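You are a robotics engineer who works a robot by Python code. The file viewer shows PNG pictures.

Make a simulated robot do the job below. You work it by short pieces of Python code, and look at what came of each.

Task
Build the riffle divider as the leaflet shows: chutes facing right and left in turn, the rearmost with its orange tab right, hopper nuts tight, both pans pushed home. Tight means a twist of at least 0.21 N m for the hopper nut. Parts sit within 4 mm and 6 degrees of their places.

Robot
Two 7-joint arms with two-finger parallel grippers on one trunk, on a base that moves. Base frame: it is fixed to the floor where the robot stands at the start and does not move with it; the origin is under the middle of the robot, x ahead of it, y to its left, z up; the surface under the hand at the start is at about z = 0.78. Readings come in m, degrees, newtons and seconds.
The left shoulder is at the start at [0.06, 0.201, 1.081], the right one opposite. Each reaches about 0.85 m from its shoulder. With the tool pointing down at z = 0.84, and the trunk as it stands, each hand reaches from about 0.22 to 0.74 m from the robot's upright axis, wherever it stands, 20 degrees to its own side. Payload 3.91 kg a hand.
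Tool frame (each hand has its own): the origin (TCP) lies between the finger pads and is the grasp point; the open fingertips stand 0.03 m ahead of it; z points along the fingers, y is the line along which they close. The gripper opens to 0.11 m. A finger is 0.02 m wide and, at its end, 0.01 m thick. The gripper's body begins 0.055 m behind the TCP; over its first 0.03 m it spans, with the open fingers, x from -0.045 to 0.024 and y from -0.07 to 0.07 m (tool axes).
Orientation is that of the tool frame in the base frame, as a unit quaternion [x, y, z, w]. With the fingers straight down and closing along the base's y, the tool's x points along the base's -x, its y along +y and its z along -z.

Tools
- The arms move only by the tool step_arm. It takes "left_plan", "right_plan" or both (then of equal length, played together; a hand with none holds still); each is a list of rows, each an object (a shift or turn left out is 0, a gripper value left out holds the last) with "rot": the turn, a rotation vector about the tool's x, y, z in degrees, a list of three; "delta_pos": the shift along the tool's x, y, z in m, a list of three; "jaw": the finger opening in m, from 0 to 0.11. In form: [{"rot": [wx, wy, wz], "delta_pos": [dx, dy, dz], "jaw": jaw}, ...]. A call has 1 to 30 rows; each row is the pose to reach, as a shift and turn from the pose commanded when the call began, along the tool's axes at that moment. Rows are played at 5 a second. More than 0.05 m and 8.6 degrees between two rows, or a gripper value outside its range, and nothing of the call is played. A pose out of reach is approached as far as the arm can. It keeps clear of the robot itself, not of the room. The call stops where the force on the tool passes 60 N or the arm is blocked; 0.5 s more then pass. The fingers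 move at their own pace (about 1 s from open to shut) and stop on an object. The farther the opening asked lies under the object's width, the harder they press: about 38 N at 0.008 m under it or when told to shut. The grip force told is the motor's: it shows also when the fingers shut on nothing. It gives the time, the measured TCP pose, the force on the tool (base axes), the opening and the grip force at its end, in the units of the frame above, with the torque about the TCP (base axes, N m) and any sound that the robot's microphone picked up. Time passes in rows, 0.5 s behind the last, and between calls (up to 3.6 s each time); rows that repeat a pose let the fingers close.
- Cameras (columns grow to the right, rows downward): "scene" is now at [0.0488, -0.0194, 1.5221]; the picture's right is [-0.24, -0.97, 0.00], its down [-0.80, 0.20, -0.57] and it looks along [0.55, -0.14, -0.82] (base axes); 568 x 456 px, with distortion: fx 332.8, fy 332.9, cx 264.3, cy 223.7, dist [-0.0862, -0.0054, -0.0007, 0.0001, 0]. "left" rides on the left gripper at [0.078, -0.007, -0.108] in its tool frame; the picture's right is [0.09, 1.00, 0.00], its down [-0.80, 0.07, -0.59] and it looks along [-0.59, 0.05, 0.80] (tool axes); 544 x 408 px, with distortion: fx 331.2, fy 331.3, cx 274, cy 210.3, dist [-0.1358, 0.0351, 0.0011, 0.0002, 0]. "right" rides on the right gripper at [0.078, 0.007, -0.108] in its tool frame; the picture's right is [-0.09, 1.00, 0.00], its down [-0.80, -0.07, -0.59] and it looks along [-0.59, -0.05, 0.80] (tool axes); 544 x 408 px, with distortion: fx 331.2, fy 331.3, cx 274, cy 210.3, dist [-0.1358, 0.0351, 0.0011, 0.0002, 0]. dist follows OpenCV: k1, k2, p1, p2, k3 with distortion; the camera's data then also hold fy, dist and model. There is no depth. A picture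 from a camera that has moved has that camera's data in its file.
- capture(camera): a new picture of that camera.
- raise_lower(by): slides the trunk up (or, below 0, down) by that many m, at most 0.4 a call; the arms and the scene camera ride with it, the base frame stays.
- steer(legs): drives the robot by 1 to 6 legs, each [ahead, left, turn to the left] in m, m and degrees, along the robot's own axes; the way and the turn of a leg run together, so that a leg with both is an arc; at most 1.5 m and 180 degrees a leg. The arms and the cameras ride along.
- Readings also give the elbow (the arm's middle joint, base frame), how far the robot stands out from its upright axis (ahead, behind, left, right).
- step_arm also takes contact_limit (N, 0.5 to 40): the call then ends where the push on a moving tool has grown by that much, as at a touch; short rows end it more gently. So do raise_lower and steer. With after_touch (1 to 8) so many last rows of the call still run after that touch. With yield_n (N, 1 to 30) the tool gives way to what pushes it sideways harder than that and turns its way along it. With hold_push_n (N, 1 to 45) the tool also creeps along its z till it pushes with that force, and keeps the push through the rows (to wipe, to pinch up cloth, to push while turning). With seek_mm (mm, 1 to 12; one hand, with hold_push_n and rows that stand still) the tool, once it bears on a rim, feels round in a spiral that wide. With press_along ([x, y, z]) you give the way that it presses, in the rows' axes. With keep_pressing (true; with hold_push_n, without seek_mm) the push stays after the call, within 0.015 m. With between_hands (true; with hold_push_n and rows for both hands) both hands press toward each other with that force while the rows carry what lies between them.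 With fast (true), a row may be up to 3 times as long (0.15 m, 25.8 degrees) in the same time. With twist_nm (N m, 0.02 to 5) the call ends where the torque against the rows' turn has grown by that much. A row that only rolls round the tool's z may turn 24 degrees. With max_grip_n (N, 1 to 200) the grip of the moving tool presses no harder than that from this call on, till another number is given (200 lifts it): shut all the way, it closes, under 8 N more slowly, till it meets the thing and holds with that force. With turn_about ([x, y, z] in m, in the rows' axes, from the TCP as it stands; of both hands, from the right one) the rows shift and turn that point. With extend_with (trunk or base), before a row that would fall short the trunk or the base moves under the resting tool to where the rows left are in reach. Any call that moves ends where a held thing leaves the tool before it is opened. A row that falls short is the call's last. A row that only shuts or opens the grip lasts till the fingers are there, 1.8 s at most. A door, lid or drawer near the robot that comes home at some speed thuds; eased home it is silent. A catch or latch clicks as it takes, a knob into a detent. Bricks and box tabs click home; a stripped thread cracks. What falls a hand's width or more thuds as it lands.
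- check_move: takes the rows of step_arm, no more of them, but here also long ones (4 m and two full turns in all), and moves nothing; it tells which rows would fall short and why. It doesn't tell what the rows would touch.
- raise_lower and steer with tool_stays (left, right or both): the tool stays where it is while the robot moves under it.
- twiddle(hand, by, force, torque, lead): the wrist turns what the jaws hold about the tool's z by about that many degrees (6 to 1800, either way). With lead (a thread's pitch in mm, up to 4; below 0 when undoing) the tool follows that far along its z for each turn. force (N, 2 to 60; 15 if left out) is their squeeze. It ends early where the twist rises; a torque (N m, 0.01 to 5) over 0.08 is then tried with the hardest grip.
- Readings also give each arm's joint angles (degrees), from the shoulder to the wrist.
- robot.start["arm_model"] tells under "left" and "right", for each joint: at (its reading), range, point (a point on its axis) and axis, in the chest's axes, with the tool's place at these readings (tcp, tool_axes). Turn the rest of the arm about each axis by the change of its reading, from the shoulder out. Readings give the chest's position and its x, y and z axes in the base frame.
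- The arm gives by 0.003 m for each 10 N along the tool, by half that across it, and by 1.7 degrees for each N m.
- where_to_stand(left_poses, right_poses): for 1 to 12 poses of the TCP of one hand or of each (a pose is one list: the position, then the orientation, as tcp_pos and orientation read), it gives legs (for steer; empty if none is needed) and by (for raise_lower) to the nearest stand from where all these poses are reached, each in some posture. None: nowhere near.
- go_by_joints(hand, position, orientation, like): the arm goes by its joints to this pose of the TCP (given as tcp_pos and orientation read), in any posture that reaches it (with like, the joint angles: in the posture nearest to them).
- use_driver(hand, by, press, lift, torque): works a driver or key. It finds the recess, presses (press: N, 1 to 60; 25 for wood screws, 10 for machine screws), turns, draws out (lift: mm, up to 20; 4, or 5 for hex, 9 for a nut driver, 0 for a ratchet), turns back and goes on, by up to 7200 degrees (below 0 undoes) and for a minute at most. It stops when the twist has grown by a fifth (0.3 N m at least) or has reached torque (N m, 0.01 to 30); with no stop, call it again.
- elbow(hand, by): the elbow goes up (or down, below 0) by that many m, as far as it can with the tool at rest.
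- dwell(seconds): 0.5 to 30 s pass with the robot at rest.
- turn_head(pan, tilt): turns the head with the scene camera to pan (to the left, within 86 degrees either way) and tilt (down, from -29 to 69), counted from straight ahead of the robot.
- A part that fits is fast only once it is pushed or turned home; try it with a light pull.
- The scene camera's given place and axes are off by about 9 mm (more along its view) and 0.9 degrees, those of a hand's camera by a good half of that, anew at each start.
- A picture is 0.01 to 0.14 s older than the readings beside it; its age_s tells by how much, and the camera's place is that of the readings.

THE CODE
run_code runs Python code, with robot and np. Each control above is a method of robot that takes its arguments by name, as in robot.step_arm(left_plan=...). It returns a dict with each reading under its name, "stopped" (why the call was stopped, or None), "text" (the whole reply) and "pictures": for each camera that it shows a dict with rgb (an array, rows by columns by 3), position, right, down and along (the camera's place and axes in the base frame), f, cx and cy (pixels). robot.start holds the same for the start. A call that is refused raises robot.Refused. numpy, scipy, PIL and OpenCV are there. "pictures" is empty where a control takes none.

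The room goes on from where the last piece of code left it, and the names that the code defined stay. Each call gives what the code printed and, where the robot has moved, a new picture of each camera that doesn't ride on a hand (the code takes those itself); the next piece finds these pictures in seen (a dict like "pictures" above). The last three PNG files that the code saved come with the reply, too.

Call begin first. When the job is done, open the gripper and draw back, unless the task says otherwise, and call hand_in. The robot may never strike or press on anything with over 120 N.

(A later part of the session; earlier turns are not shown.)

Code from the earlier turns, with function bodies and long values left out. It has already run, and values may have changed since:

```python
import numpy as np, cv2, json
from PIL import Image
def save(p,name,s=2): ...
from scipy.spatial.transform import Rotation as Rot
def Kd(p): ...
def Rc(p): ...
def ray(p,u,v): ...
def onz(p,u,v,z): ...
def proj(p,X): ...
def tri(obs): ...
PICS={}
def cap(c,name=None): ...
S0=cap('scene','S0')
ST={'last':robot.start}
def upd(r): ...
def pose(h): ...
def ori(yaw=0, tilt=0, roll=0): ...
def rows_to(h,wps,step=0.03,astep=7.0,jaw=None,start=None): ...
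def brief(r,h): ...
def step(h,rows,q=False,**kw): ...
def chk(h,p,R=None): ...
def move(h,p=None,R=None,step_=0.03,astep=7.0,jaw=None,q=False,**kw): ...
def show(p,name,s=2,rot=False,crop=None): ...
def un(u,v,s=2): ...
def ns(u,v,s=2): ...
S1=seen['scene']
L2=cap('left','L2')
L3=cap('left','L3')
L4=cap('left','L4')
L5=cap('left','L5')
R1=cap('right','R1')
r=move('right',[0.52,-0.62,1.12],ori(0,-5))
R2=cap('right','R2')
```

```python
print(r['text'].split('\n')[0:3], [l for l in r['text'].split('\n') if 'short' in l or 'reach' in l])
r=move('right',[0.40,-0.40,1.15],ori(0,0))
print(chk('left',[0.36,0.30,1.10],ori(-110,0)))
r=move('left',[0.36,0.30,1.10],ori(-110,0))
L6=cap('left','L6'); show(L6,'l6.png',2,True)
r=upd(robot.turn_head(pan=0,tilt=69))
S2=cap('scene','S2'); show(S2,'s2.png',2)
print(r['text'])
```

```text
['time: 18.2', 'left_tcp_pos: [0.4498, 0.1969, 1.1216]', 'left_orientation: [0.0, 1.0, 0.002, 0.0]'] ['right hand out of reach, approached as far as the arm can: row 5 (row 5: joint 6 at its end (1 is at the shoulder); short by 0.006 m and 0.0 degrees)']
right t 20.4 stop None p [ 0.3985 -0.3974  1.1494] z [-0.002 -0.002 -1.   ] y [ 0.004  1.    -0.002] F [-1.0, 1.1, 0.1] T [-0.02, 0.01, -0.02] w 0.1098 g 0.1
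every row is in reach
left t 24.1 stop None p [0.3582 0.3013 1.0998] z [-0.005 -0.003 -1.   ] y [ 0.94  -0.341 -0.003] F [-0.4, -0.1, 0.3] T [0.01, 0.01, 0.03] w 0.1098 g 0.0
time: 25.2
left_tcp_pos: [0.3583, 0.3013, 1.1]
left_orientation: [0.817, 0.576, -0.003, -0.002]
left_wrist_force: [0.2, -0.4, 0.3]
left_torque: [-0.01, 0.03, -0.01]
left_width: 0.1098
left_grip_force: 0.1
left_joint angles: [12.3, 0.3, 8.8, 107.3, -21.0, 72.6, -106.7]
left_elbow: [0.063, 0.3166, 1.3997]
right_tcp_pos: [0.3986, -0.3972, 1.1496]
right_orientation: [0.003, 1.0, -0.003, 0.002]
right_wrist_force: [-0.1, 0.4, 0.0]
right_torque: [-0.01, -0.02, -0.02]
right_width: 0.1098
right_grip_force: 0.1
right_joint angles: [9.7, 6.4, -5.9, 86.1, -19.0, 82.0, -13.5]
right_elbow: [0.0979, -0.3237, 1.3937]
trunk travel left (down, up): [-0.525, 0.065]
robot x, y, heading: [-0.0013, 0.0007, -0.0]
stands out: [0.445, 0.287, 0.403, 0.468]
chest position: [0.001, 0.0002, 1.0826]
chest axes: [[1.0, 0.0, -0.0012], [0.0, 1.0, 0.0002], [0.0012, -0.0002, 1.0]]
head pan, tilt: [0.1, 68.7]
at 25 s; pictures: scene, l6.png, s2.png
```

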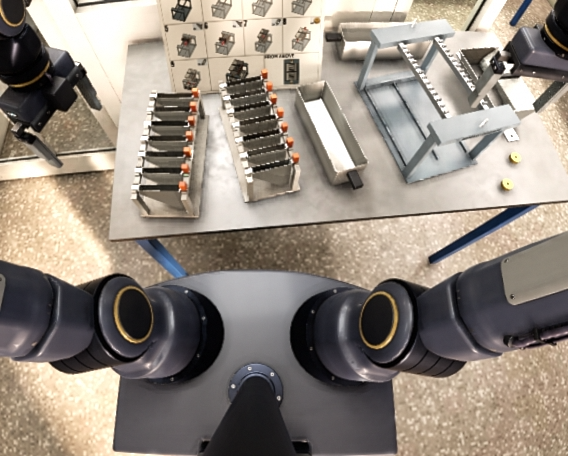

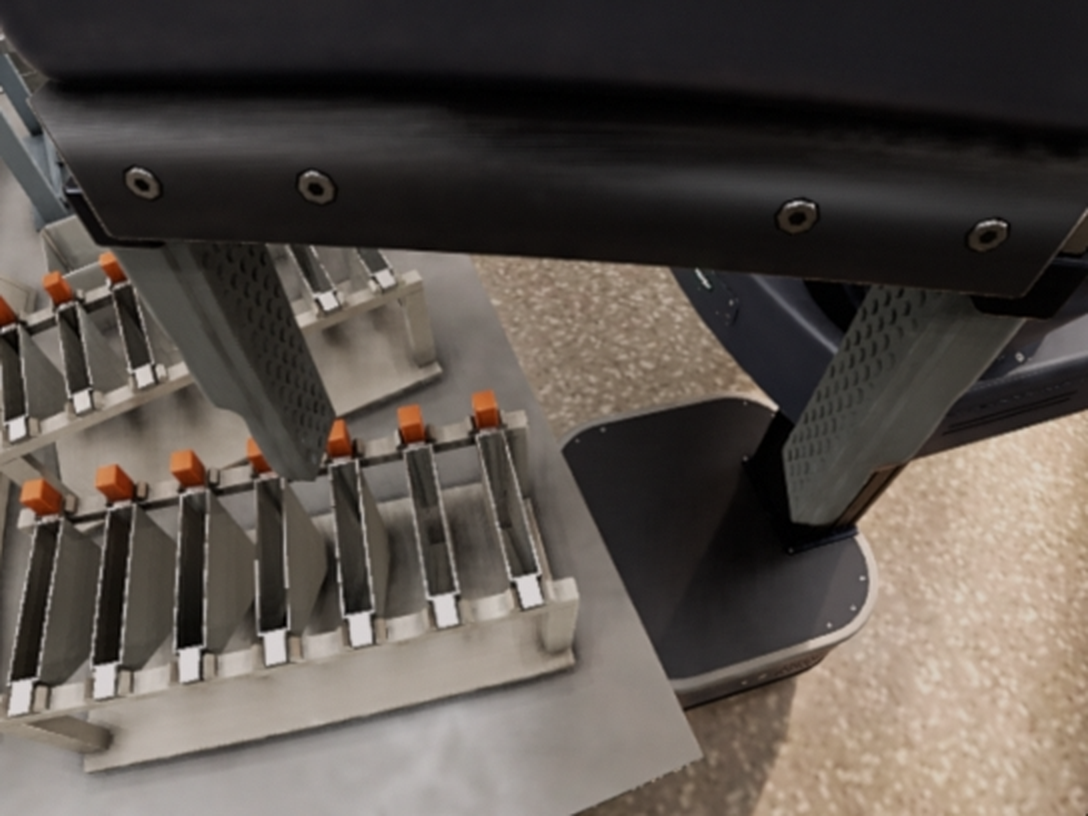

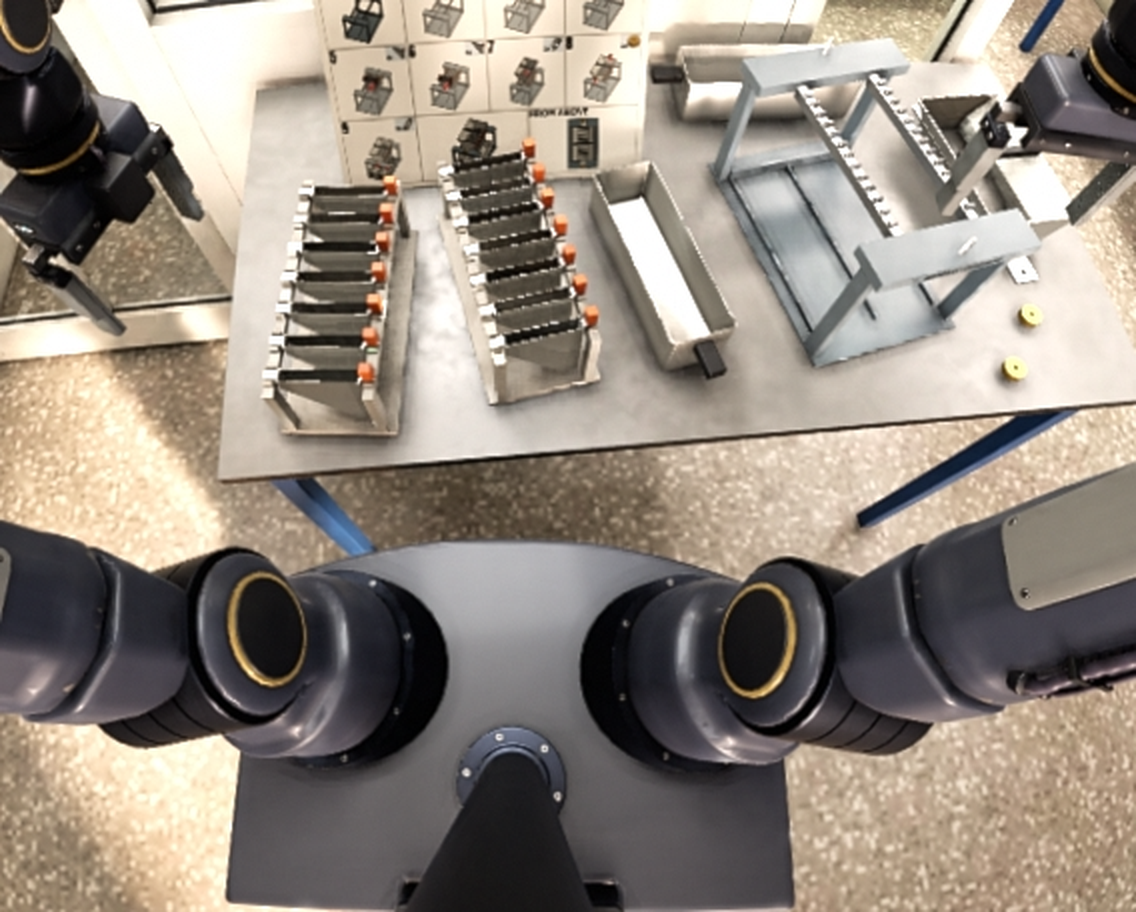

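```python
for z in (0.85,0.9,0.95,1.0): print(z,onz(S2,255,271,z), onz(S1,300,357,z))
print('table edge',onz(S2,110,240,0.78),onz(S2,350,219,0.78),onz(S2,560,201,0.78))
for uv in [(672,270),(700,330),(745,385),(785,410)]:
    print([onz(L6,*un(*uv),z) for z in (0.75,0.85,0.95)])
print('floor legs',onz(S2,431,263,0),onz(S0,400,306,0))
print('base',onz(L6,*un(565,440),0.25),onz(L6,*un(745,398),0.25),onz(L6,*un(870,600),0.25))
AM=robot.start['arm_model']
def fk(h,q):
    m=AM[h]; R=np.eye(3); t=np.zeros(3); pts=[]; axs=[]
    for i in range(7):
        a=R@np.array(m['axis'][i]); a/=np.linalg.norm(a); p=R@np.array(m['point'][i])+t
        pts.append(p); axs.append(a)
        Q=Rot.from_rotvec(a*np.radians(q[i]-m['at'][i])).as_matrix()
        R=Q@R; t=Q@(t-p)+p
    return R@np.array(m['tcp'])+t, R@np.array(m['tool_axes']).T, np.array(pts), np.array(axs)
r=ST['last']
for h in ('left','right'):
    p,R,_,_=fk(h,r[h+'_joint angles']); C=np.array(r['chest axes']).T
    print(C@p+r['chest position'],r[h+'_tcp_pos'],Rot.from_matrix(C@R).as_quat(),r[h+'_orientation'])
```

```text
0.85 [0.1861 0.0189 0.85  ] [ 0.1768 -0.1228  0.85  ]
0.9 [0.1744 0.0175 0.9   ] [ 0.1673 -0.1151  0.9   ]
0.95 [0.1627 0.016  0.95  ] [ 0.1578 -0.1074  0.95  ]
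1.0 [0.151  0.0146 1.    ] [ 0.1483 -0.0998  1.    ]
table edge [0.2738 0.3624 0.78  ] [ 0.3277 -0.2027  0.78  ] [ 0.3803 -0.7806  0.78  ]
[array([ 0.1183, -0.0729,  0.75  ]), array([0.1755, 0.0253, 0.85  ]), array([0.2326, 0.1235, 0.95  ])]
[array([0.1237, 0.011 , 0.75  ]), array([0.1797, 0.0909, 0.85  ]), array([0.2356, 0.1708, 0.95  ])]
[array([0.1105, 0.0821, 0.75  ]), array([0.1694, 0.1465, 0.85  ]), array([0.2282, 0.2109, 0.95  ])]
[array([0.0879, 0.1163, 0.75  ]), array([0.1517, 0.1732, 0.85  ]), array([0.2155, 0.2302, 0.95  ])]
floor legs [ 0.4195 -0.7921  0.    ] [ 0.443  -0.7923  0.    ]
base [ 0.1735 -0.2095  0.25  ] [-0.1706 -0.2123  0.25  ] [-0.1974  0.1926  0.25  ]
[0.3571 0.3026 1.1005] [0.3583, 0.3013, 1.1] [ 0.8173  0.5762 -0.0025 -0.0008] [0.817, 0.576, -0.003, -0.002]
[ 0.398  -0.3971  1.1499] [0.3986, -0.3972, 1.1496] [ 0.003   1.     -0.0025  0.0029] [0.003, 1.0, -0.003, 0.002]
at 25 s; pictures: none, as the robot has not moved
```

```python
def un2(u,v,s=2.3,crop=(0,0,544,290)):
    return (crop[2]-u/s-0.5, crop[3]-v/s-0.5)
print('stud front',tri([(R1,*un2(741,474)),(R2,*un2(376,528)),(S2,*ns(960,251))]))
print('top FL',tri([(R1,*un2(490,616)),(S2,*ns(876,283))]))
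print('top FR',tri([(R1,*un2(976,396)),(R2,*un2(669,450))]))
print('top FRr',tri([(R1,*un2(917,290)),(R2,*un2(618,324))]))
print('top FLr',tri([(R1,*un2(447,485)),(R2,*un2(79,520))]))
print('tooth L1',tri([(R1,*un2(563,392)),(R2,*un2(213,427))]))
print('tooth R1',tri([(R1,*un2(787,299)),(R2,*un2(471,335))]))
print('nutA',tri([(R1,*un2(1024,395)),(R2,*un2(841,444))]))
print('nutB',tri([(R1,*un2(984,541)),(R2,*un2(780,607))]))
print('hop hole',tri([(R1,*un2(1012,286)),(R2,*un2(841,323))]))
print('rear stud',onz(S2,*ns(824,52),0.94))
for uv in [(390,182),(366,368),(529,146),(591,312)]: print(onz(S2,*ns(*uv),0.93))
from scipy.optimize import least_squares
def ik(h,p,R,base,q0=None,dz=0):
    bx,by,bh=base; B=Rot.from_euler('z',bh,degrees=True)
    pl=B.inv().apply(np.array(p)-[bx,by,1.08+dz]); Rl=(B.inv()*R).as_matrix()
    rg=np.array(AM[h]['range']); q0=np.array(q0 if q0 is not None else AM[h]['at'],float)
    def f(q):
        pp,RR,_,_=fk(h,q)
        return np.r_[(pp-pl)*1000,Rot.from_matrix(RR.T@Rl).as_rotvec()*300,(q-q0)[:6]*0.002]
    s=least_squares(f,np.clip(q0,rg[:,0]+4,rg[:,1]-4),bounds=(rg[:,0]+3,rg[:,1]-3),max_nfev=60)
    return s.x, np.linalg.norm(s.fun[:6])
```

```text
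stud front (array([ 0.4855, -0.4695,  0.943 ]), [3.5, 3.4, 2.2])
top FL (array([ 0.4408, -0.3655,  0.9364]), [1.5, 1.5])
top FR (array([ 0.5059, -0.5783,  0.9517]), [0.5, 0.5])
top FRr (array([ 0.5563, -0.5632,  0.9529]), [1.3, 1.3])
top FLr (array([ 0.4914, -0.3534,  0.9531]), [0.9, 0.9])
tooth L1 (array([ 0.5254, -0.402 ,  0.9523]), [0.7, 0.7])
tooth R1 (array([ 0.5581, -0.5036,  0.9496]), [0.5, 0.5])
nutA (array([ 0.5269, -0.6975,  0.7826]), [1.1, 1.1])
nutB (array([ 0.4416, -0.6455,  0.7828]), [1.0, 1.0])
hop hole (array([ 0.6045, -0.7158,  0.7763]), [1.3, 1.3])
rear stud [ 0.7974 -0.3755  0.94  ]
[0.5785 0.158  0.93  ]
[0.3416 0.1612 0.93  ]
[0.6318 0.0016 0.93  ]
[ 0.4057 -0.0618  0.93  ]
at 25 s; pictures: none, as the robot has not moved
```

```python
T={'r1rear':(0.58,0.158,0),'r1front':(0.342,0.16,0),'r2rear':(0.632,0,16),'r2front':(0.406,-0.062,16),'Rrear':(0.755,-0.443,17),'Rfront':(0.55,-0.506,17),'Lrear':(0.723,-0.342,17),'Lfront':(0.518,-0.404,17),'hop':(0.74,-0.67,17),'nutA':(0.527,-0.697,17),'studR':(0.79,-0.378,17)}
for base in [(0.11,-0.05,5.6),(0.115,-0.12,5.6),(0.12,-0.18,5.6)]:
    print(base)
    for n,(x,y,a) in T.items():
        out=[]
        for z in (0.95,1.09):
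            for yw in (90,-90):
                q,e=ik('right',[x,y,z],ori(a+yw),base,dz=0.06); out.append((round(e,1),q.round().astype(int).tolist()))
        print('  ',n,[o[0] for o in out],out[0][1],out[1][1][-1],out[2][1])
```

```text
(0.11, -0.05, 5.6)
   r1rear [np.float64(0.0), np.float64(0.0), np.float64(0.0), np.float64(0.0)] [-32, 73, 14, 60, -33, 64, -28] 137 [-37, 63, 14, 53, -27, 81, -32]
   r1front [np.float64(0.0), np.float64(0.0), np.float64(0.0), np.float64(0.0)] [-44, 64, 24, 97, -43, 50, 11] 159 [-44, 50, 32, 90, -33, 69, 5]
   r2rear [np.float64(0.0), np.float64(0.0), np.float64(0.0), np.float64(0.0)] [-15, 60, 13, 78, -36, 57, -54] 107 [-16, 49, 20, 71, -34, 76, -57]
   r2front [np.float64(0.0), np.float64(0.0), np.float64(0.0), np.float64(0.0)] [-15, 41, 22, 128, -55, 39, -16] 123 [-14, 20, 31, 120, -28, 60, -37]
   Rrear [np.float64(0.0), np.float64(0.0), np.float64(0.0), np.float64(0.0)] [25, 59, 5, 45, -24, 70, -117] 62 [23, 52, 13, 35, -30, 89, -117]
   Rfront [np.float64(0.0), np.float64(0.0), np.float64(0.0), np.float64(0.0)] [39, 31, 0, 93, -22, 45, -126] 51 [40, 18, 8, 87, -21, 66, -127]
   Lrear [np.float64(0.0), np.float64(0.0), np.float64(0.0), np.float64(0.0)] [17, 52, 6, 66, -28, 60, -102] 78 [17, 42, 14, 59, -30, 79, -102]
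   Lfront [np.float64(0.0), np.float64(0.0), np.float64(0.0), np.float64(0.0)] [34, 25, 7, 111, -34, 38, -104] 71 [24, 9, 2, 105, -22, 61, -113]
   hop [np.float64(39.6), np.float64(39.6), np.float64(53.7), np.float64(53.7)] [41, 73, 6, 5, -21, 84, -144] 36 [38, 62, 5, 5, -21, 95, -144]
   nutA [np.float64(0.0), np.float64(0.0), np.float64(0.0), np.float64(0.0)] [69, 45, 25, 59, -33, 65, -144] 22 [64, 35, 21, 51, -26, 81, -149]
   studR [np.float64(0.0), np.float64(0.0), np.float64(0.0), np.float64(0.0)] [19, 65, 6, 37, -26, 74, -111] 69 [15, 60, 14, 24, -32, 94, -113]
(0.115, -0.12, 5.6)
   r1rear [np.float64(0.0), np.float64(0.0), np.float64(0.0), np.float64(0.0)] [-41, 84, 8, 40, -24, 72, -31] 142 [-43, 77, 14, 28, -27, 91, -32]
   r1front [np.float64(0.0), np.float64(0.0), np.float64(0.0), np.float64(0.0)] [-50, 72, 25, 80, -40, 57, 8] 163 [-51, 60, 31, 74, -34, 75, 4]
   r2rear [np.float64(0.0), np.float64(0.0), np.float64(0.0), np.float64(0.0)] [-22, 67, 14, 68, -35, 61, -51] 120 [-25, 57, 16, 60, -30, 79, -54]
   r2front [np.float64(0.0), np.float64(0.0), np.float64(0.0), np.float64(0.0)] [-24, 49, 23, 119, -51, 42, -12] 131 [-24, 30, 31, 112, -31, 63, -27]
   Rrear [np.float64(0.0), np.float64(0.0), np.float64(0.0), np.float64(0.0)] [19, 56, 5, 55, -26, 65, -108] 72 [18, 48, 15, 47, -31, 84, -107]
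   Rfront [np.float64(0.0), np.float64(0.0), np.float64(0.0), np.float64(0.0)] [35, 29, 5, 103, -30, 42, -112] 62 [30, 14, 6, 96, -22, 63, -117]
   Lrear [np.float64(0.0), np.float64(0.0), np.float64(0.0), np.float64(0.0)] [12, 52, 7, 70, -30, 59, -92] 87 [10, 42, 15, 63, -31, 78, -93]
   Lfront [np.float64(0.0), np.float64(0.0), np.float64(0.0), np.float64(0.0)] [24, 26, 6, 118, -38, 37, -89] 89 [18, 8, 7, 111, -24, 60, -100]
   hop [np.float64(2.8), np.float64(2.8), np.float64(17.7), np.float64(17.7)] [37, 74, 7, 5, -23, 89, -139] 41 [33, 62, 5, 5, -22, 99, -139]
   nutA [np.float64(0.0), np.float64(0.0), np.float64(0.0), np.float64(0.0)] [54, 35, 3, 77, -18, 53, -145] 33 [46, 24, -4, 71, -12, 71, -148]
   studR [np.float64(0.0), np.float64(0.0), np.float64(0.0), np.float64(0.0)] [13, 63, 6, 45, -27, 70, -103] 77 [10, 56, 13, 35, -31, 89, -103]
(0.12, -0.18, 5.6)
   r1rear [np.float64(5.1), np.float64(5.0), np.float64(19.9), np.float64(19.9)] [-47, 101, 8, 5, -22, 88, -35] 145 [-50, 90, 7, 5, -20, 99, -35]
   r1front [np.float64(0.0), np.float64(0.0), np.float64(0.0), np.float64(0.0)] [-53, 81, 31, 63, -43, 66, 7] 156 [-56, 70, 33, 56, -37, 82, 2]
   r2rear [np.float64(0.0), np.float64(0.0), np.float64(0.0), np.float64(0.0)] [-28, 74, 14, 56, -33, 66, -50] 125 [-32, 65, 15, 48, -29, 83, -53]
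   r2front [np.float64(0.0), np.float64(0.0), np.float64(0.0), np.float64(0.0)] [-31, 55, 23, 110, -48, 46, -11] 137 [-30, 39, 32, 103, -33, 66, -21]
   Rrear [np.float64(0.0), np.float64(0.0), np.float64(0.0), np.float64(0.0)] [14, 56, 6, 61, -28, 63, -100] 78 [14, 47, 18, 53, -33, 82, -99]
   Rfront [np.float64(0.0), np.float64(0.0), np.float64(0.0), np.float64(0.0)] [37, 29, 16, 109, -41, 42, -94] 77 [22, 12, 5, 103, -23, 62, -107]
   Lrear [np.float64(0.0), np.float64(0.0), np.float64(0.0), np.float64(0.0)] [6, 54, 8, 72, -32, 58, -85] 94 [6, 44, 18, 65, -33, 78, -85]
   Lfront [np.float64(0.0), np.float64(0.0), np.float64(0.0), np.float64(0.0)] [20, 28, 13, 121, -45, 38, -72] 96 [56, 18, 65, 114, -39, 68, -75]
   hop [np.float64(0.0), np.float64(0.0), np.float64(0.0), np.float64(0.0)] [34, 60, 5, 36, -22, 74, -129] 51 [30, 54, 9, 23, -25, 93, -130]
   nutA [np.float64(0.0), np.float64(0.0), np.float64(0.0), np.float64(0.0)] [51, 31, 5, 90, -22, 47, -135] 40 [39, 17, -5, 83, -14, 66, -141]
   studR [np.float64(0.0), np.float64(0.0), np.float64(0.0), np.float64(0.0)] [9, 64, 9, 49, -30, 69, -95] 83 [7, 56, 19, 39, -35, 88, -95]
at 25 s; pictures: none, as the robot has not moved
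```

```python
r=move('left',[0.27,0.46,1.12],ori(-30,0))
r=upd(robot.raise_lower(by=0.05)); print(r['stopped'],r['chest position'])
r=upd(robot.steer(legs=[[0.0,-0.07,0],[0.0,0,5.6],[0.095,0,0]]))
print(r['text'])
r=upd(robot.turn_head(pan=-18,tilt=58))
```

```text
left t 28.1 stop None p [0.2716 0.4607 1.1179] z [ 0.004 -0.007 -1.   ] y [ 0.506  0.863 -0.004] F [0.0, 0.4, 0.8] T [0.01, 0.0, 0.01] w 0.1098 g 0.1
None [0.0011, -0.0002, 1.1292]
time: 31.9
left_tcp_pos: [0.3185, 0.4272, 1.1665]
left_orientation: [0.213, 0.977, -0.002, 0.003]
left_wrist_force: [-0.6, 0.4, 0.2]
left_torque: [-0.04, 0.01, 0.0]
left_width: 0.1098
left_grip_force: 0.1
left_joint angles: [33.8, -8.0, -3.4, 101.1, -16.4, 75.1, -65.1]
left_elbow: [0.0874, 0.2324, 1.4531]
right_tcp_pos: [0.5341, -0.4153, 1.1984]
right_orientation: [-0.048, 0.999, -0.002, 0.001]
right_wrist_force: [-0.8, -0.2, 0.1]
right_torque: [0.02, 0.01, 0.02]
right_width: 0.1098
right_grip_force: 0.2
right_joint angles: [9.5, 6.4, -5.9, 85.7, -19.0, 82.4, -13.6]
right_elbow: [0.2254, -0.3715, 1.4452]
trunk travel left (down, up): [-0.574, 0.016]
robot x, y, heading: [0.0939, -0.059, 5.6]
stands out: [0.446, 0.287, 0.528, 0.468]
chest position: [0.0947, -0.0608, 1.1299]
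chest axes: [[0.9949, 0.1005, -0.0015], [-0.1005, 0.9949, -0.0001], [0.0015, 0.0002, 1.0]]
head pan, tilt: [0.1, 68.7]
at 33 s; pictures: scene
```

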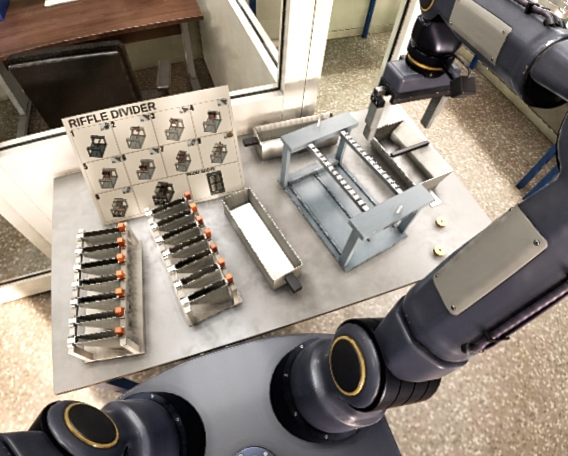

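```python
CAM={'right':dict(t=np.array([0.078,0.007,-0.108])),'left':dict(t=np.array([0.078,-0.007,-0.108]))}
def cap(c,name=None):
    p=robot.capture(camera=c)['pictures'][c]
    if c!='scene':
        p['tcp']=pose(c); p['hand']=c
    if name: PICS[name]=p
    return p
def settle(s=0.5):
    return upd(robot.dwell(seconds=s))
def notes(r):
    keys=[k for k in r.keys()]
    return [l for l in r['text'].split('\n') if l.split(':')[0] not in keys]
def brief(r,h):
    p,R=pose(h); n=[l for l in notes(r) if 'allow a turn' not in l]
    print(h[0],'t',r.get('time'),'stop',r.get('stopped'),'p',p,'z',R.apply([0,0,1]).round(3),'y',R.apply([0,1,0]).round(3),'F',r.get(h+'_wrist_force'),'T',r.get(h+'_torque'),'w',r.get(h+'_width'),'g',r.get(h+'_grip_force'),'q7',r[h+'_joint angles'][6],n if n else '')
def view_pose(target,R,z,ang=20,side=0):
    d=R.apply(np.array([-np.sin(np.radians(ang)),np.tan(np.radians(side)),np.cos(np.radians(ang))]))
    off=R.apply([0.078,0,-0.108]); cz=z+off[2]
    c=np.array(target)-d*((target[2]-cz)/d[2])
    return c-off
tgt=np.array([0.5,-0.68,0.78]); base=(0.094,-0.059,5.6)
VP=[]
for yaw,tilt,z,ang in [(0,0,1.05,18),(0,-15,1.03,18),(-30,0,1.10,12),(-60,0,1.05,20),(-90,0,1.05,15),(-90,15,1.05,10),(-90,-15,1.03,25),(-125,0,1.05,12),(-160,0,1.03,10),(-60,15,1.12,15),(0,10,1.12,15),(30,-10,1.06,15),(60,-10,1.04,12),(85,-15,1.04,12)]:
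    R=ori(yaw,tilt); p=view_pose(tgt,R,z,ang); q,e=ik('right',p,R,base,dz=0.05)
    print(yaw,tilt,p,round(e,1),q.round()); VP.append((p,R,e))
```

```text
0 0 [ 0.4552 -0.68    1.05  ] 0.0 [ 53.  25.  -7.  72.  -8.  67. -51.]
0 -15 [ 0.5278 -0.68    1.03  ] 0.0 [ 47.  43.  -3.  46. -22.  87. -40.]
-30 0 [ 0.4888 -0.6735  1.1   ] 0.0 [ 45.  25. -14.  63.  -6.  76. -20.]
-60 0 [ 0.4702 -0.6284  1.05  ] 0.0 [ 41.  21. -16.  81.  -7.  62.  13.]
-90 0 [ 0.5    -0.6567  1.05  ] 0.0 [ 41.  28. -17.  69.  -4.  67.  42.]
-90 15 [ 0.5    -0.6182  1.05  ] 0.0 [ 38.  19.  -7.  88. -30.  52.  66.]
-90 -15 [ 0.5    -0.6614  1.03  ] 0.0 [57. 36. -0. 56. -2. 83. 39.]
-125 0 [ 0.5013 -0.6781  1.05  ] 0.0 [ 44.  31. -16.  64.  -3.  70.  74.]
-160 0 [ 0.486  -0.6851  1.03  ] 0.0 [ 50.  31. -10.  66.  -6.  67. 110.]
-60 15 [ 0.4292 -0.5574  1.12  ] 0.0 [ 33.  -3. -11. 106. -25.  52.  32.]
0 10 [ 0.3937 -0.68    1.12  ] 0.0 [ 33.  15. -45.  79.  15.  68. -74.]
30 -10 [ 0.52   -0.6685  1.06  ] 0.0 [ 45.  33.  -4.  59. -21.  77. -68.]
60 -10 [ 0.5224 -0.6412  1.04  ] 0.0 [ 42.  29.  -5.  72. -24.  65. -92.]
85 -15 [ 0.5059 -0.6127  1.04  ] 0.0 [  37.   21.   -7.   88.  -31.   53. -107.]
at 33 s; pictures: none, as the robot has not moved
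```

```python
CV=[]
order=[0,1,11,12,13,10,2,9,3,5,4,6,7,8]
for i in order:
    p,R,e=VP[i]
    r=move('right',p,R,step_=0.035,astep=8,q=True); 
    n=[l for l in notes(r) if 'allow a turn' not in l]
    r=settle(0.5)
    c=cap('right'); CV.append(c); print(i,r['stopped'],pose('right')[0],n)
def sheet(ims,name,cols=4,s=1):
    h=max(i.shape[0] for i in ims);w=max(i.shape[1] for i in ims);rows=(len(ims)+cols-1)//cols
    M=np.zeros((rows*h,cols*w,3),np.uint8)
    for k,i in enumerate(ims): M[k//cols*h:k//cols*h+i.shape[0],k%cols*w:k%cols*w+i.shape[1]]=i
    im=Image.fromarray(M); im.resize((int(im.width*s),int(im.height*s)),Image.LANCZOS).save(name)
sheet([c['rgb'][:280] for c in CV],'sh.png',3)
```

```text
0 None [ 0.4556 -0.6816  1.0517] []
1 None [ 0.5279 -0.6787  1.0271] []
11 None [ 0.5196 -0.6663  1.061 ] []
12 None [ 0.5231 -0.642   1.0402] []
13 None [ 0.5053 -0.6143  1.0417] []
10 None [ 0.3941 -0.6805  1.1172] []
2 None [ 0.4897 -0.6724  1.1015] []
9 None [ 0.4272 -0.559   1.12  ] []
3 None [ 0.4719 -0.6275  1.0483] []
5 None [ 0.5006 -0.6194  1.0518] []
4 None [ 0.5004 -0.657   1.0498] []
6 None [ 0.4997 -0.6613  1.0306] []
7 None [ 0.4995 -0.6774  1.0486] []
8 None [ 0.4857 -0.6855  1.0299] []
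at 62 s; pictures: scene, sh.png
```

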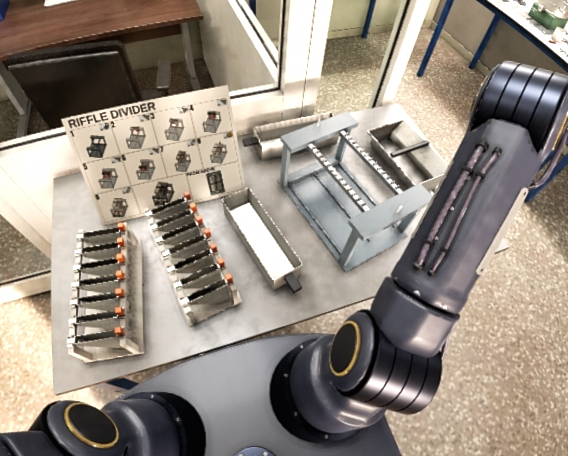

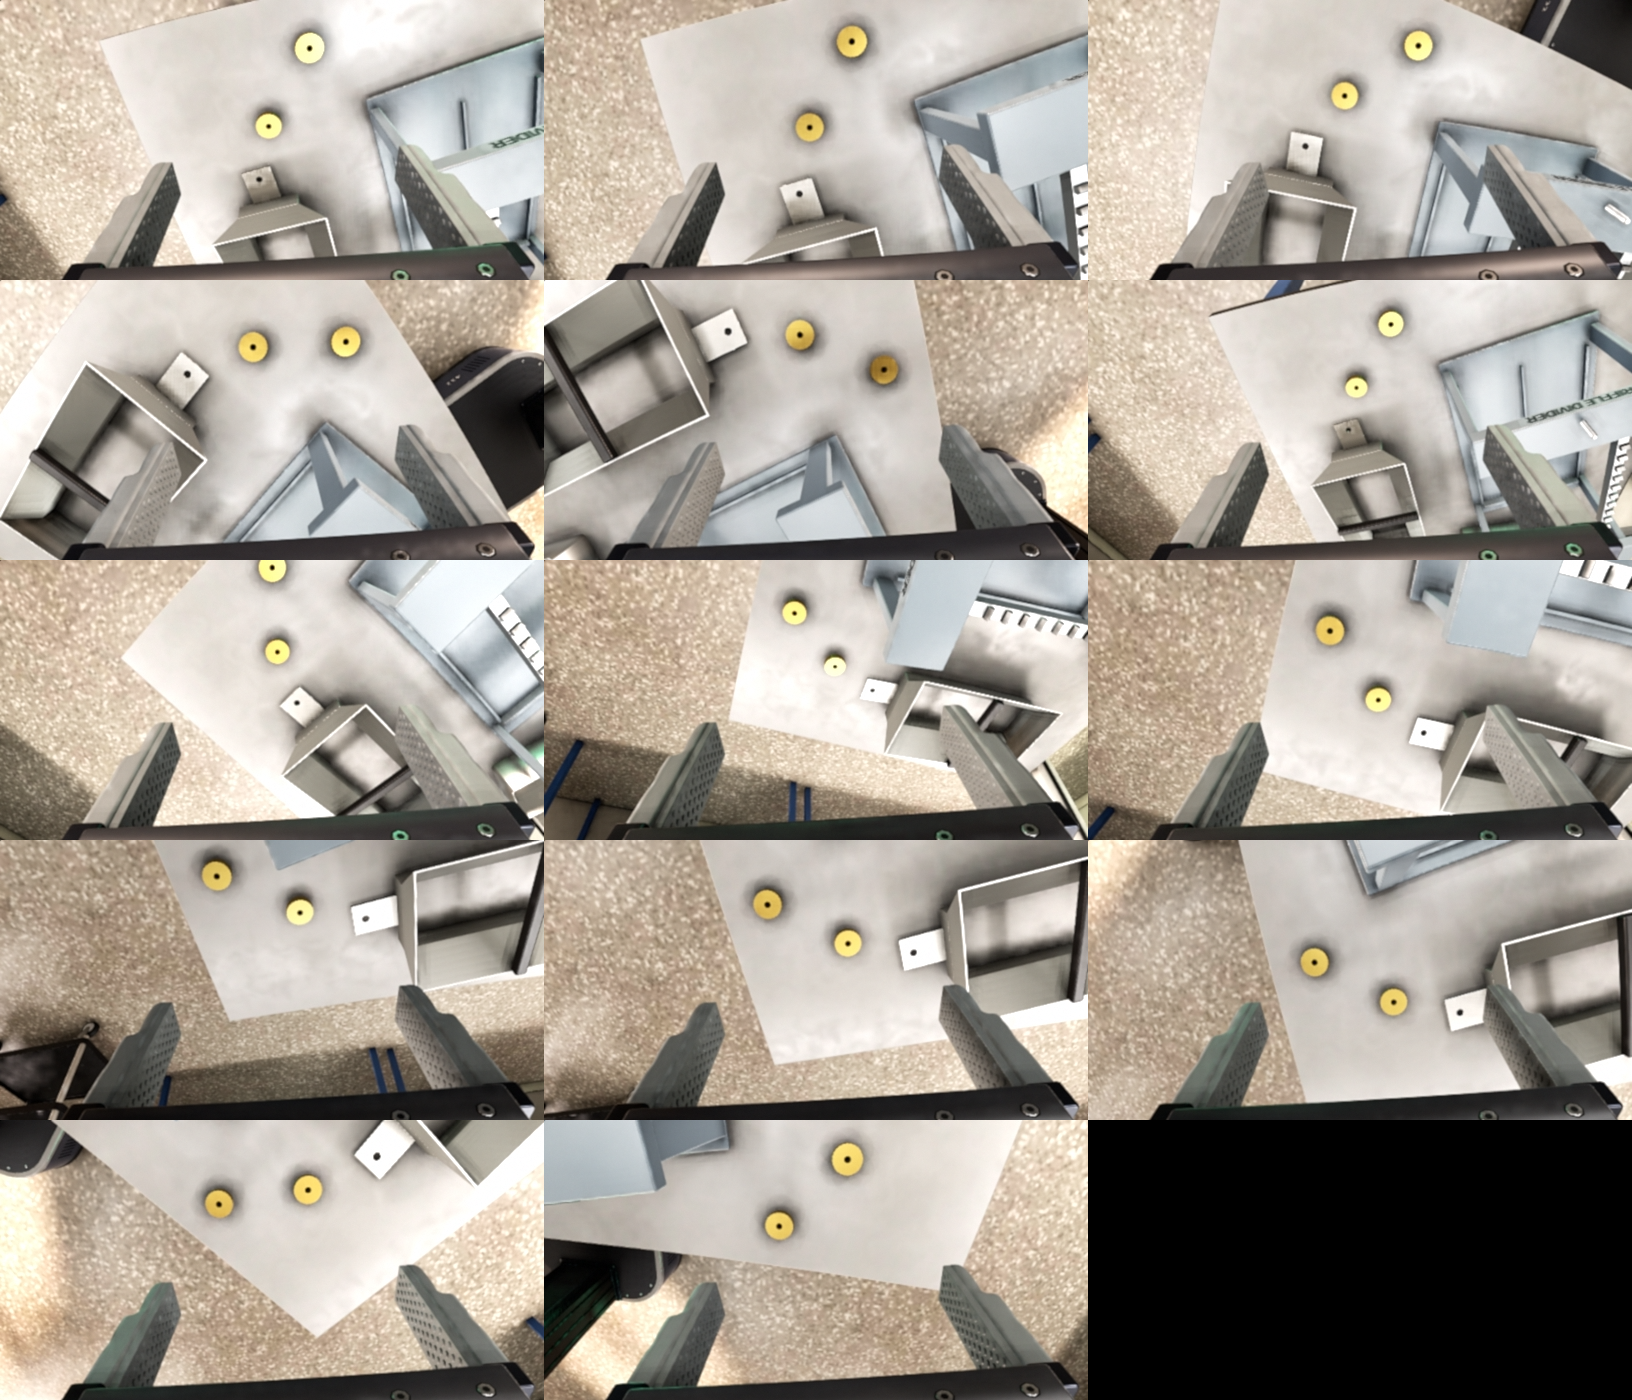

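```python
def darkspot(p,uv,rad=9):
    g=cv2.cvtColor(p['rgb'],cv2.COLOR_RGB2GRAY).astype(np.float32)
    dog=cv2.GaussianBlur(g,(0,0),4.0)-cv2.GaussianBlur(g,(0,0),1.5)
    u,v=int(round(uv[0])),int(round(uv[1]))
    if not(rad<u<544-rad and 5<v<270): return None
    v0=max(v-rad,4)
    w=dog[v0:v+rad+1,u-rad:u+rad+1]; j,i=np.unravel_index(w.argmax(),w.shape); u+=i-rad; v=v0+j
    if w.max()<25: return None
    W=g[v-4:v+5,u-4:u+5]; bg=np.median(np.r_[W[0],W[-1],W[:,0],W[:,-1]]); d=bg-W; d=np.clip(d-0.25*d.max(),0,None)
    yy,xx=np.mgrid[-4:5,-4:5]; return np.array([u+(d*xx).sum()/d.sum(),v+(d*yy).sum()/d.sum()])
X0=np.array([[0.5269,-0.6975,0.785],[0.4416,-0.6455,0.785],[0.6045,-0.7158,0.778]])
OB=[]
for k,c in enumerate(CV):
    for j in range(3):
        uv=proj(c,X0[j])[0]; s=darkspot(c,uv,10)
        if s is not None: OB.append((k,j,s))
        print(k,j,uv.round(1),None if s is None else s.round(1),end=' | ')
    print()
def corr(p,x):
    q=dict(p); R=Rc(p); q['position']=np.array(p['position'])+R@x[:3]
    R2=R@Rot.from_rotvec(x[3:6]).as_matrix(); q['right'],q['down'],q['along']=R2.T
    return q
def res(x,views,OB):
    X=x[6:].reshape(-1,3); cs=[corr(c,x[:6]) for c in views]
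    return np.concatenate([proj(cs[k],X[j])[0]-s for k,j,s in OB]+[x[:3]/0.005*0.3,x[3:6]/0.01*0.3])
s=least_squares(res,np.r_[np.zeros(6),X0.ravel()],args=(CV,OB),loss='soft_l1',f_scale=0.7,x_scale=0.001)
print(s.x[:3]*1000,np.degrees(s.x[3:6]),s.x[6:].reshape(-1,3)); e=s.fun[:-6].reshape(-1,2); print(e.std(0)); print(np.c_[[o[0] for o in OB],e].round(1).tolist())
print(np.sqrt(np.diag(np.linalg.inv(s.jac.T@s.jac)))*e.std()*1000)
```

```text
0 0 [266.1 124.3] [268.2 125.9] | 0 1 [307.4  45.7] [309.1  47.9] | 0 2 [258.2 177.9] [258.7 179.1] | 
1 0 [262.4 128.4] [265.2 127. ] | 1 1 [305.1  41.8] [307.3  41. ] | 1 2 [253.8 194.1] [255.  193.6] | 
2 0 [251.4  96.9] [256.1  95.4] | 2 1 [325.6  46.5] [329.9  45.3] | 2 2 [214.1 147.5] [216.9 145.9] | 
3 0 [245.8  67.6] [252.6  66.7] | 3 1 [339.2  62.1] [345.4  61.3] | 3 2 [182.2  95.7] [186.9  93.8] | 
4 0 [247.5  54.1] [255.5  54.6] | 4 1 [332.6  89.3] [339.5  89.2] | 4 2 [176.8  52. ] [183.6  51. ] | 
5 0 [266.1 105.7] [268.  107.4] | 5 1 [300.7  41.6] [302.4  44. ] | 5 2 [259.5 148.4] [260.  149.1] | 
6 0 [275.6  89.7] [276.9  91.6] | 6 1 [270.2   3.9] None | 6 2 [296.4 140.5] [296.5 142.4] | 
7 0 [290.2 100.1] [290.6 106.2] | 7 1 [249.1  45. ] [250.1  52.8] | 7 2 [328.3 124.5] [328. 130.] | 
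8 0 [289.5 134.1] [289.8 139.6] | 8 1 [240.4  63.2] [241.5  70.6] | 8 2 [335.7 167.4] [335.2 172.5] | 
9 0 [298.5  63.1] [299.5  72.3] | 9 1 [213.3  25.5] [216.3  35.9] | 9 2 [364.8  69.5] [365.2  78.4] | 
10 0 [302.7  95.1] [303.5 103.2] | 10 1 [220.9  55.2] [223.   64.4] | 10 2 [368.5 104. ] [369.1 112.3] | 
11 0 [304.  157.7] [305.3 161.8] | 11 1 [223.9 117.4] [226. 122.] | 11 2 [370.2 167.4] [371.5 172.1] | 
12 0 [303.6  60.1] [307.5  69.7] | 12 1 [213.   74.7] [218.5  83.9] | 12 2 [371.9  25.5] [376.4  36.1] | 
13 0 [297.   27.5] [303.   39.1] | 13 1 [227.9  96.4] [234.7 105.9] | 13 2 [340.5 -53.9] None | 
[ -6.0108  -1.0433 -11.5744] [-0.3541  0.0144  0.182 ] [[ 0.5225 -0.6998  0.7959]
 [ 0.4379 -0.6483  0.7954]
 [ 0.6014 -0.7204  0.7859]]
[0.356  0.5928]
[[0.0, 0.5, -0.3], [0.0, 0.5, -0.1], [0.0, 0.3, -0.3], [1.0, -0.3, 0.2], [1.0, -0.3, 0.2], [1.0, -0.3, -0.1], [2.0, -0.4, 0.5], [2.0, -0.4, 0.3], [2.0, -0.4, 0.3], [3.0, 0.2, 0.3], [3.0, 0.1, 0.1], [3.0, 0.2, 0.2], [4.0, 0.3, -0.7], [4.0, 0.6, -0.5], [4.0, 0.0, -0.9], [5.0, 0.2, 0.5], [5.0, 0.1, 0.6], [5.0, 0.2, 0.8], [6.0, -0.5, 0.6], [6.0, -0.3, 0.8], [7.0, 0.0, -0.8], [7.0, -0.0, -0.7], [7.0, 0.1, -0.8], [8.0, 0.2, -0.8], [8.0, -0.0, -1.0], [8.0, 0.4, -0.7], [9.0, 0.0, 0.6], [9.0, -0.0, 1.1], [9.0, 0.2, 0.5], [10.0, 0.1, -0.9], [10.0, 0.2, -0.7], [10.0, 0.1, -0.8], [11.0, -0.3, 0.6], [11.0, -0.0, 1.0], [11.0, -0.3, 0.6], [12.0, -1.0, 0.1], [12.0, -0.8, 0.1], [12.0, -0.7, -0.1], [13.0, 0.3, -0.2], [13.0, 0.4, -0.3]]
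[1.1356 1.7813 1.8247 4.586  3.2015 3.3787 0.2642 0.3292 1.3638 0.358  0.3146 1.1926 0.7189 0.6341 1.7856]
at 62 s; pictures: none, as the robot has not moved
```

```python
HE={'right':s.x[:6].copy(),'left':np.zeros(6),'scene':np.zeros(6)}
def C(p): return corr(p,HE[p.get('hand','scene')])
FC=np.array([0.637,-0.424]); FA=17.0
def FW(u,v,z):  # frame coords: u to the rear, v to the left
    a=np.radians(FA); return np.array([FC[0]+u*np.cos(a)-v*np.sin(a),FC[1]+u*np.sin(a)+v*np.cos(a),z])
def look(h,p,R,name=None,**kw):
    r=move(h,p,R,q=True,**kw); n=[l for l in notes(r) if 'allow a turn' not in l]
    if n or r['stopped']: print('!!',r['stopped'],n)
    settle(0.6); return cap(h,name)
move('right',[0.5,-0.6,1.08],ori(-110,0),q=True)
FV=[]
for u,v,z,yaw in [(-0.10,0.0,1.03,-90),(0.0,0.0,1.03,-90),(0.10,0.0,1.03,-90),(0.08,0,1.03,0),(-0.02,0,1.03,0),(-0.12,0,1.03,0),(-0.10,0,1.03,90),(0.0,0,1.03,90),(0.10,0,1.03,90)]:
    FV.append(look('right',FW(u,v,z),ori(FA+yaw)))
sheet([c['rgb'][:280] for c in FV],'sh.png',3)
show(FV[1],'a.png',2.5,False,(0,0,544,280)); show(FV[3],'b.png',2.5,False,(0,0,544,280))
```

```text
at 85 s; pictures: scene, sh.png, a.png, b.png
```

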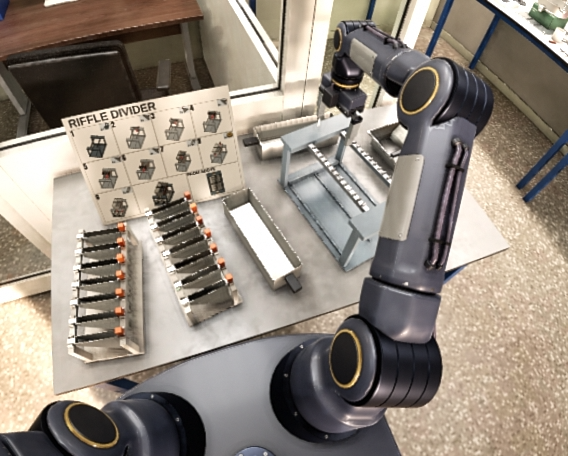

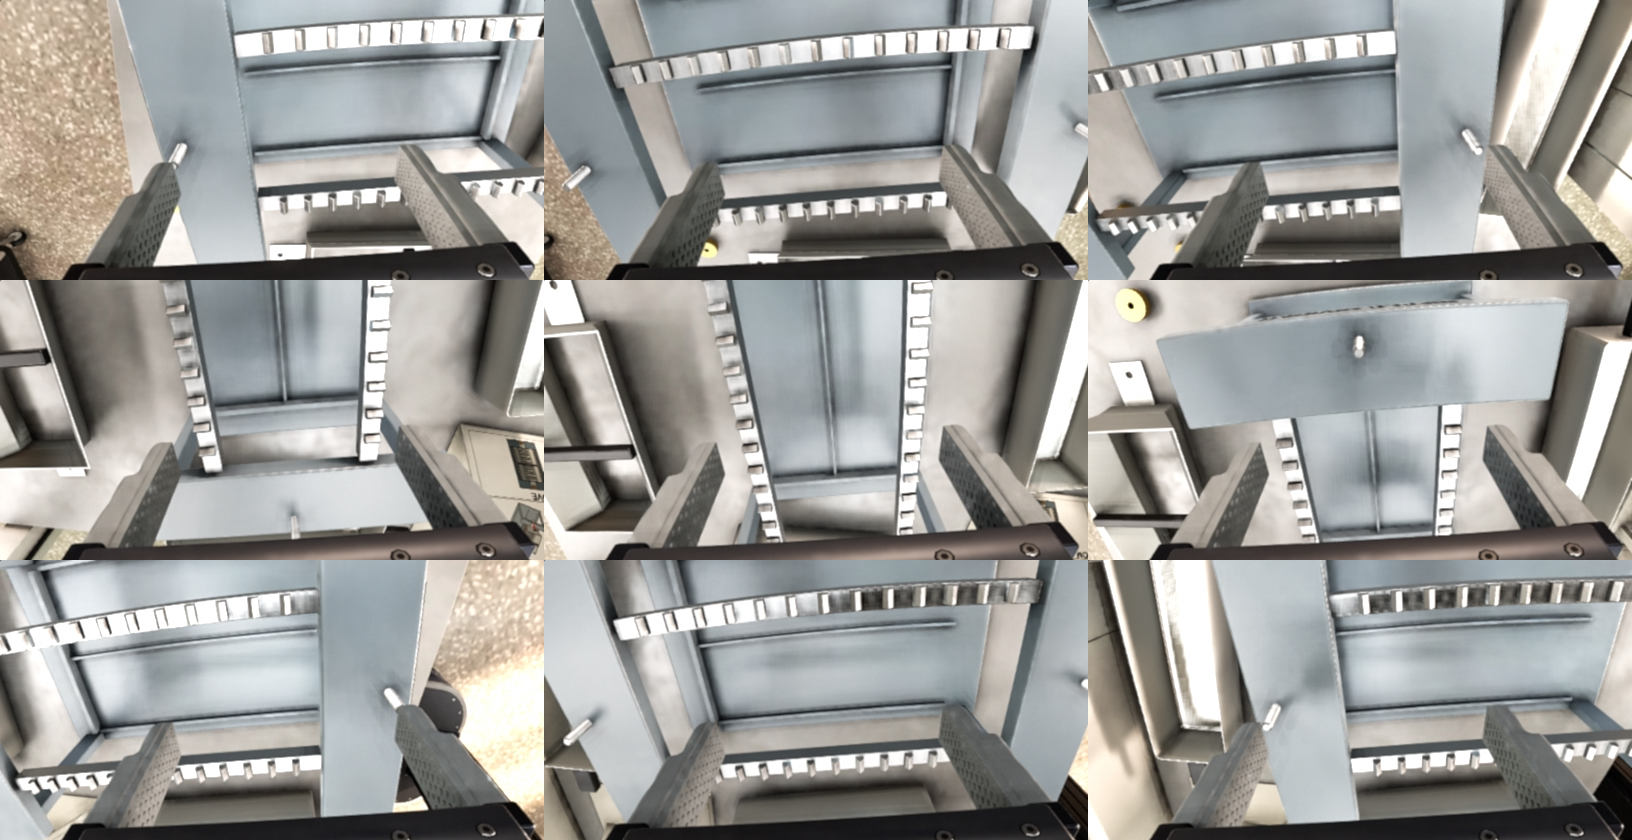

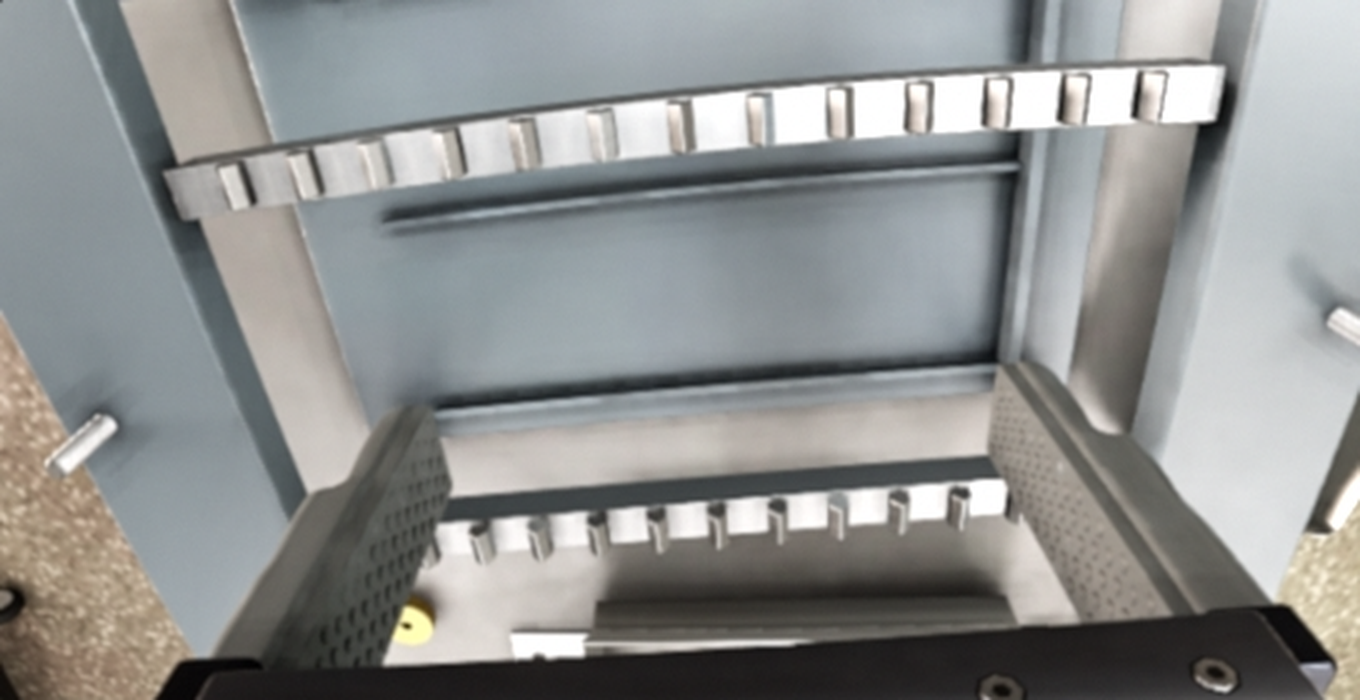

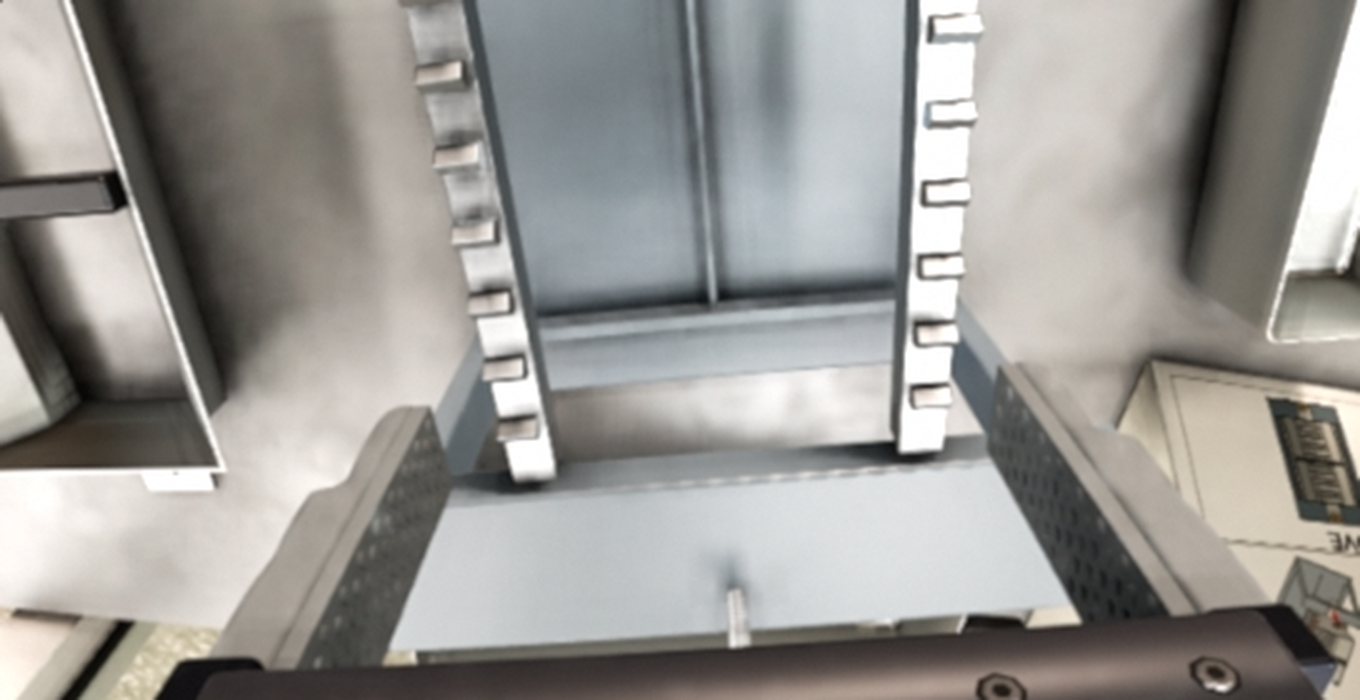

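```python
def gmask(p):
    m=np.ones((408,544),np.uint8)*255
    if p.get('hand')=='right':
        cv2.fillPoly(m,[np.array([[0,272],[544,238],[544,408],[0,408]])],0)
        if p.get('w',0.11)>0.1:
            cv2.fillPoly(m,[np.array([[155,158],[176,158],[185,190],[148,272],[60,272],[120,192]]),np.array([[395,141],[420,141],[460,172],[515,245],[430,250],[391,176]])],0)
    return m
def ortho(p,fn,us,vs,z,mask=True):
    U,V=np.meshgrid(us,vs); X=np.stack(np.broadcast_arrays(*fn(U,V,z)),-1).reshape(-1,3)
    q=C(p); K,d=Kd(q); Xc=(X-q['position'])@Rc(q); x=Xc[:,0]/Xc[:,2]; y=Xc[:,1]/Xc[:,2]; r2=x*x+y*y
    k=1+d[0]*r2+d[1]*r2*r2
    mu=(K[0,0]*(x*k+2*d[2]*x*y+d[3]*(r2+2*x*x))+K[0,2]); mv=(K[1,1]*(y*k+d[2]*(r2+2*y*y)+2*d[3]*x*y)+K[1,2])
    bad=(Xc[:,2]<0.01)|(r2>1.8); mu[bad]=-10
    mu=mu.reshape(U.shape).astype(np.float32); mv=mv.reshape(U.shape).astype(np.float32)
    im=cv2.remap(p['rgb'],mu,mv,cv2.INTER_CUBIC)
    m=cv2.remap(gmask(p) if mask else np.full(p['rgb'].shape[:2],255,np.uint8),mu,mv,cv2.INTER_NEAREST)>0
    im[~m]=0
    return im,m
def FWv(U,V,z):
    a=np.radians(FA); return FC[0]+U*np.cos(a)-V*np.sin(a),FC[1]+U*np.sin(a)+V*np.cos(a),z
def grid(im,us,vs,stp=0.02,col=(255,0,0)):
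    im=im.copy(); du=us[1]-us[0]; dv=vs[1]-vs[0]
    UU=np.arange(np.ceil(us.min()/stp),np.floor(us.max()/stp)+1)*stp; VV=np.arange(np.ceil(vs.min()/stp),np.floor(vs.max()/stp)+1)*stp
    for u in UU:
        i=int(round((u-us[0])/du))
        cv2.putText(im,'%d'%round(u*1000),(i-10,12),0,0.4,(255,255,0),1)
        for v in VV:
            j=int(round((v-vs[0])/dv)); cv2.drawMarker(im,(i,j),col,cv2.MARKER_CROSS,5,1)
    for v in VV: cv2.putText(im,'%d'%round(v*1000),(0,int(round((v-vs[0])/dv))+4),0,0.4,(255,255,0),1)
    return im
us=np.arange(-0.18,0.18,0.0005); vs=np.arange(0.12,-0.12,-0.0005)
sheet([grid(ortho(FV[k],FWv,us,vs,0.948)[0],us,vs) for k in (0,2,3,5,1,7)],'o.png',2)
```

```text
at 85 s; pictures: o.png
```

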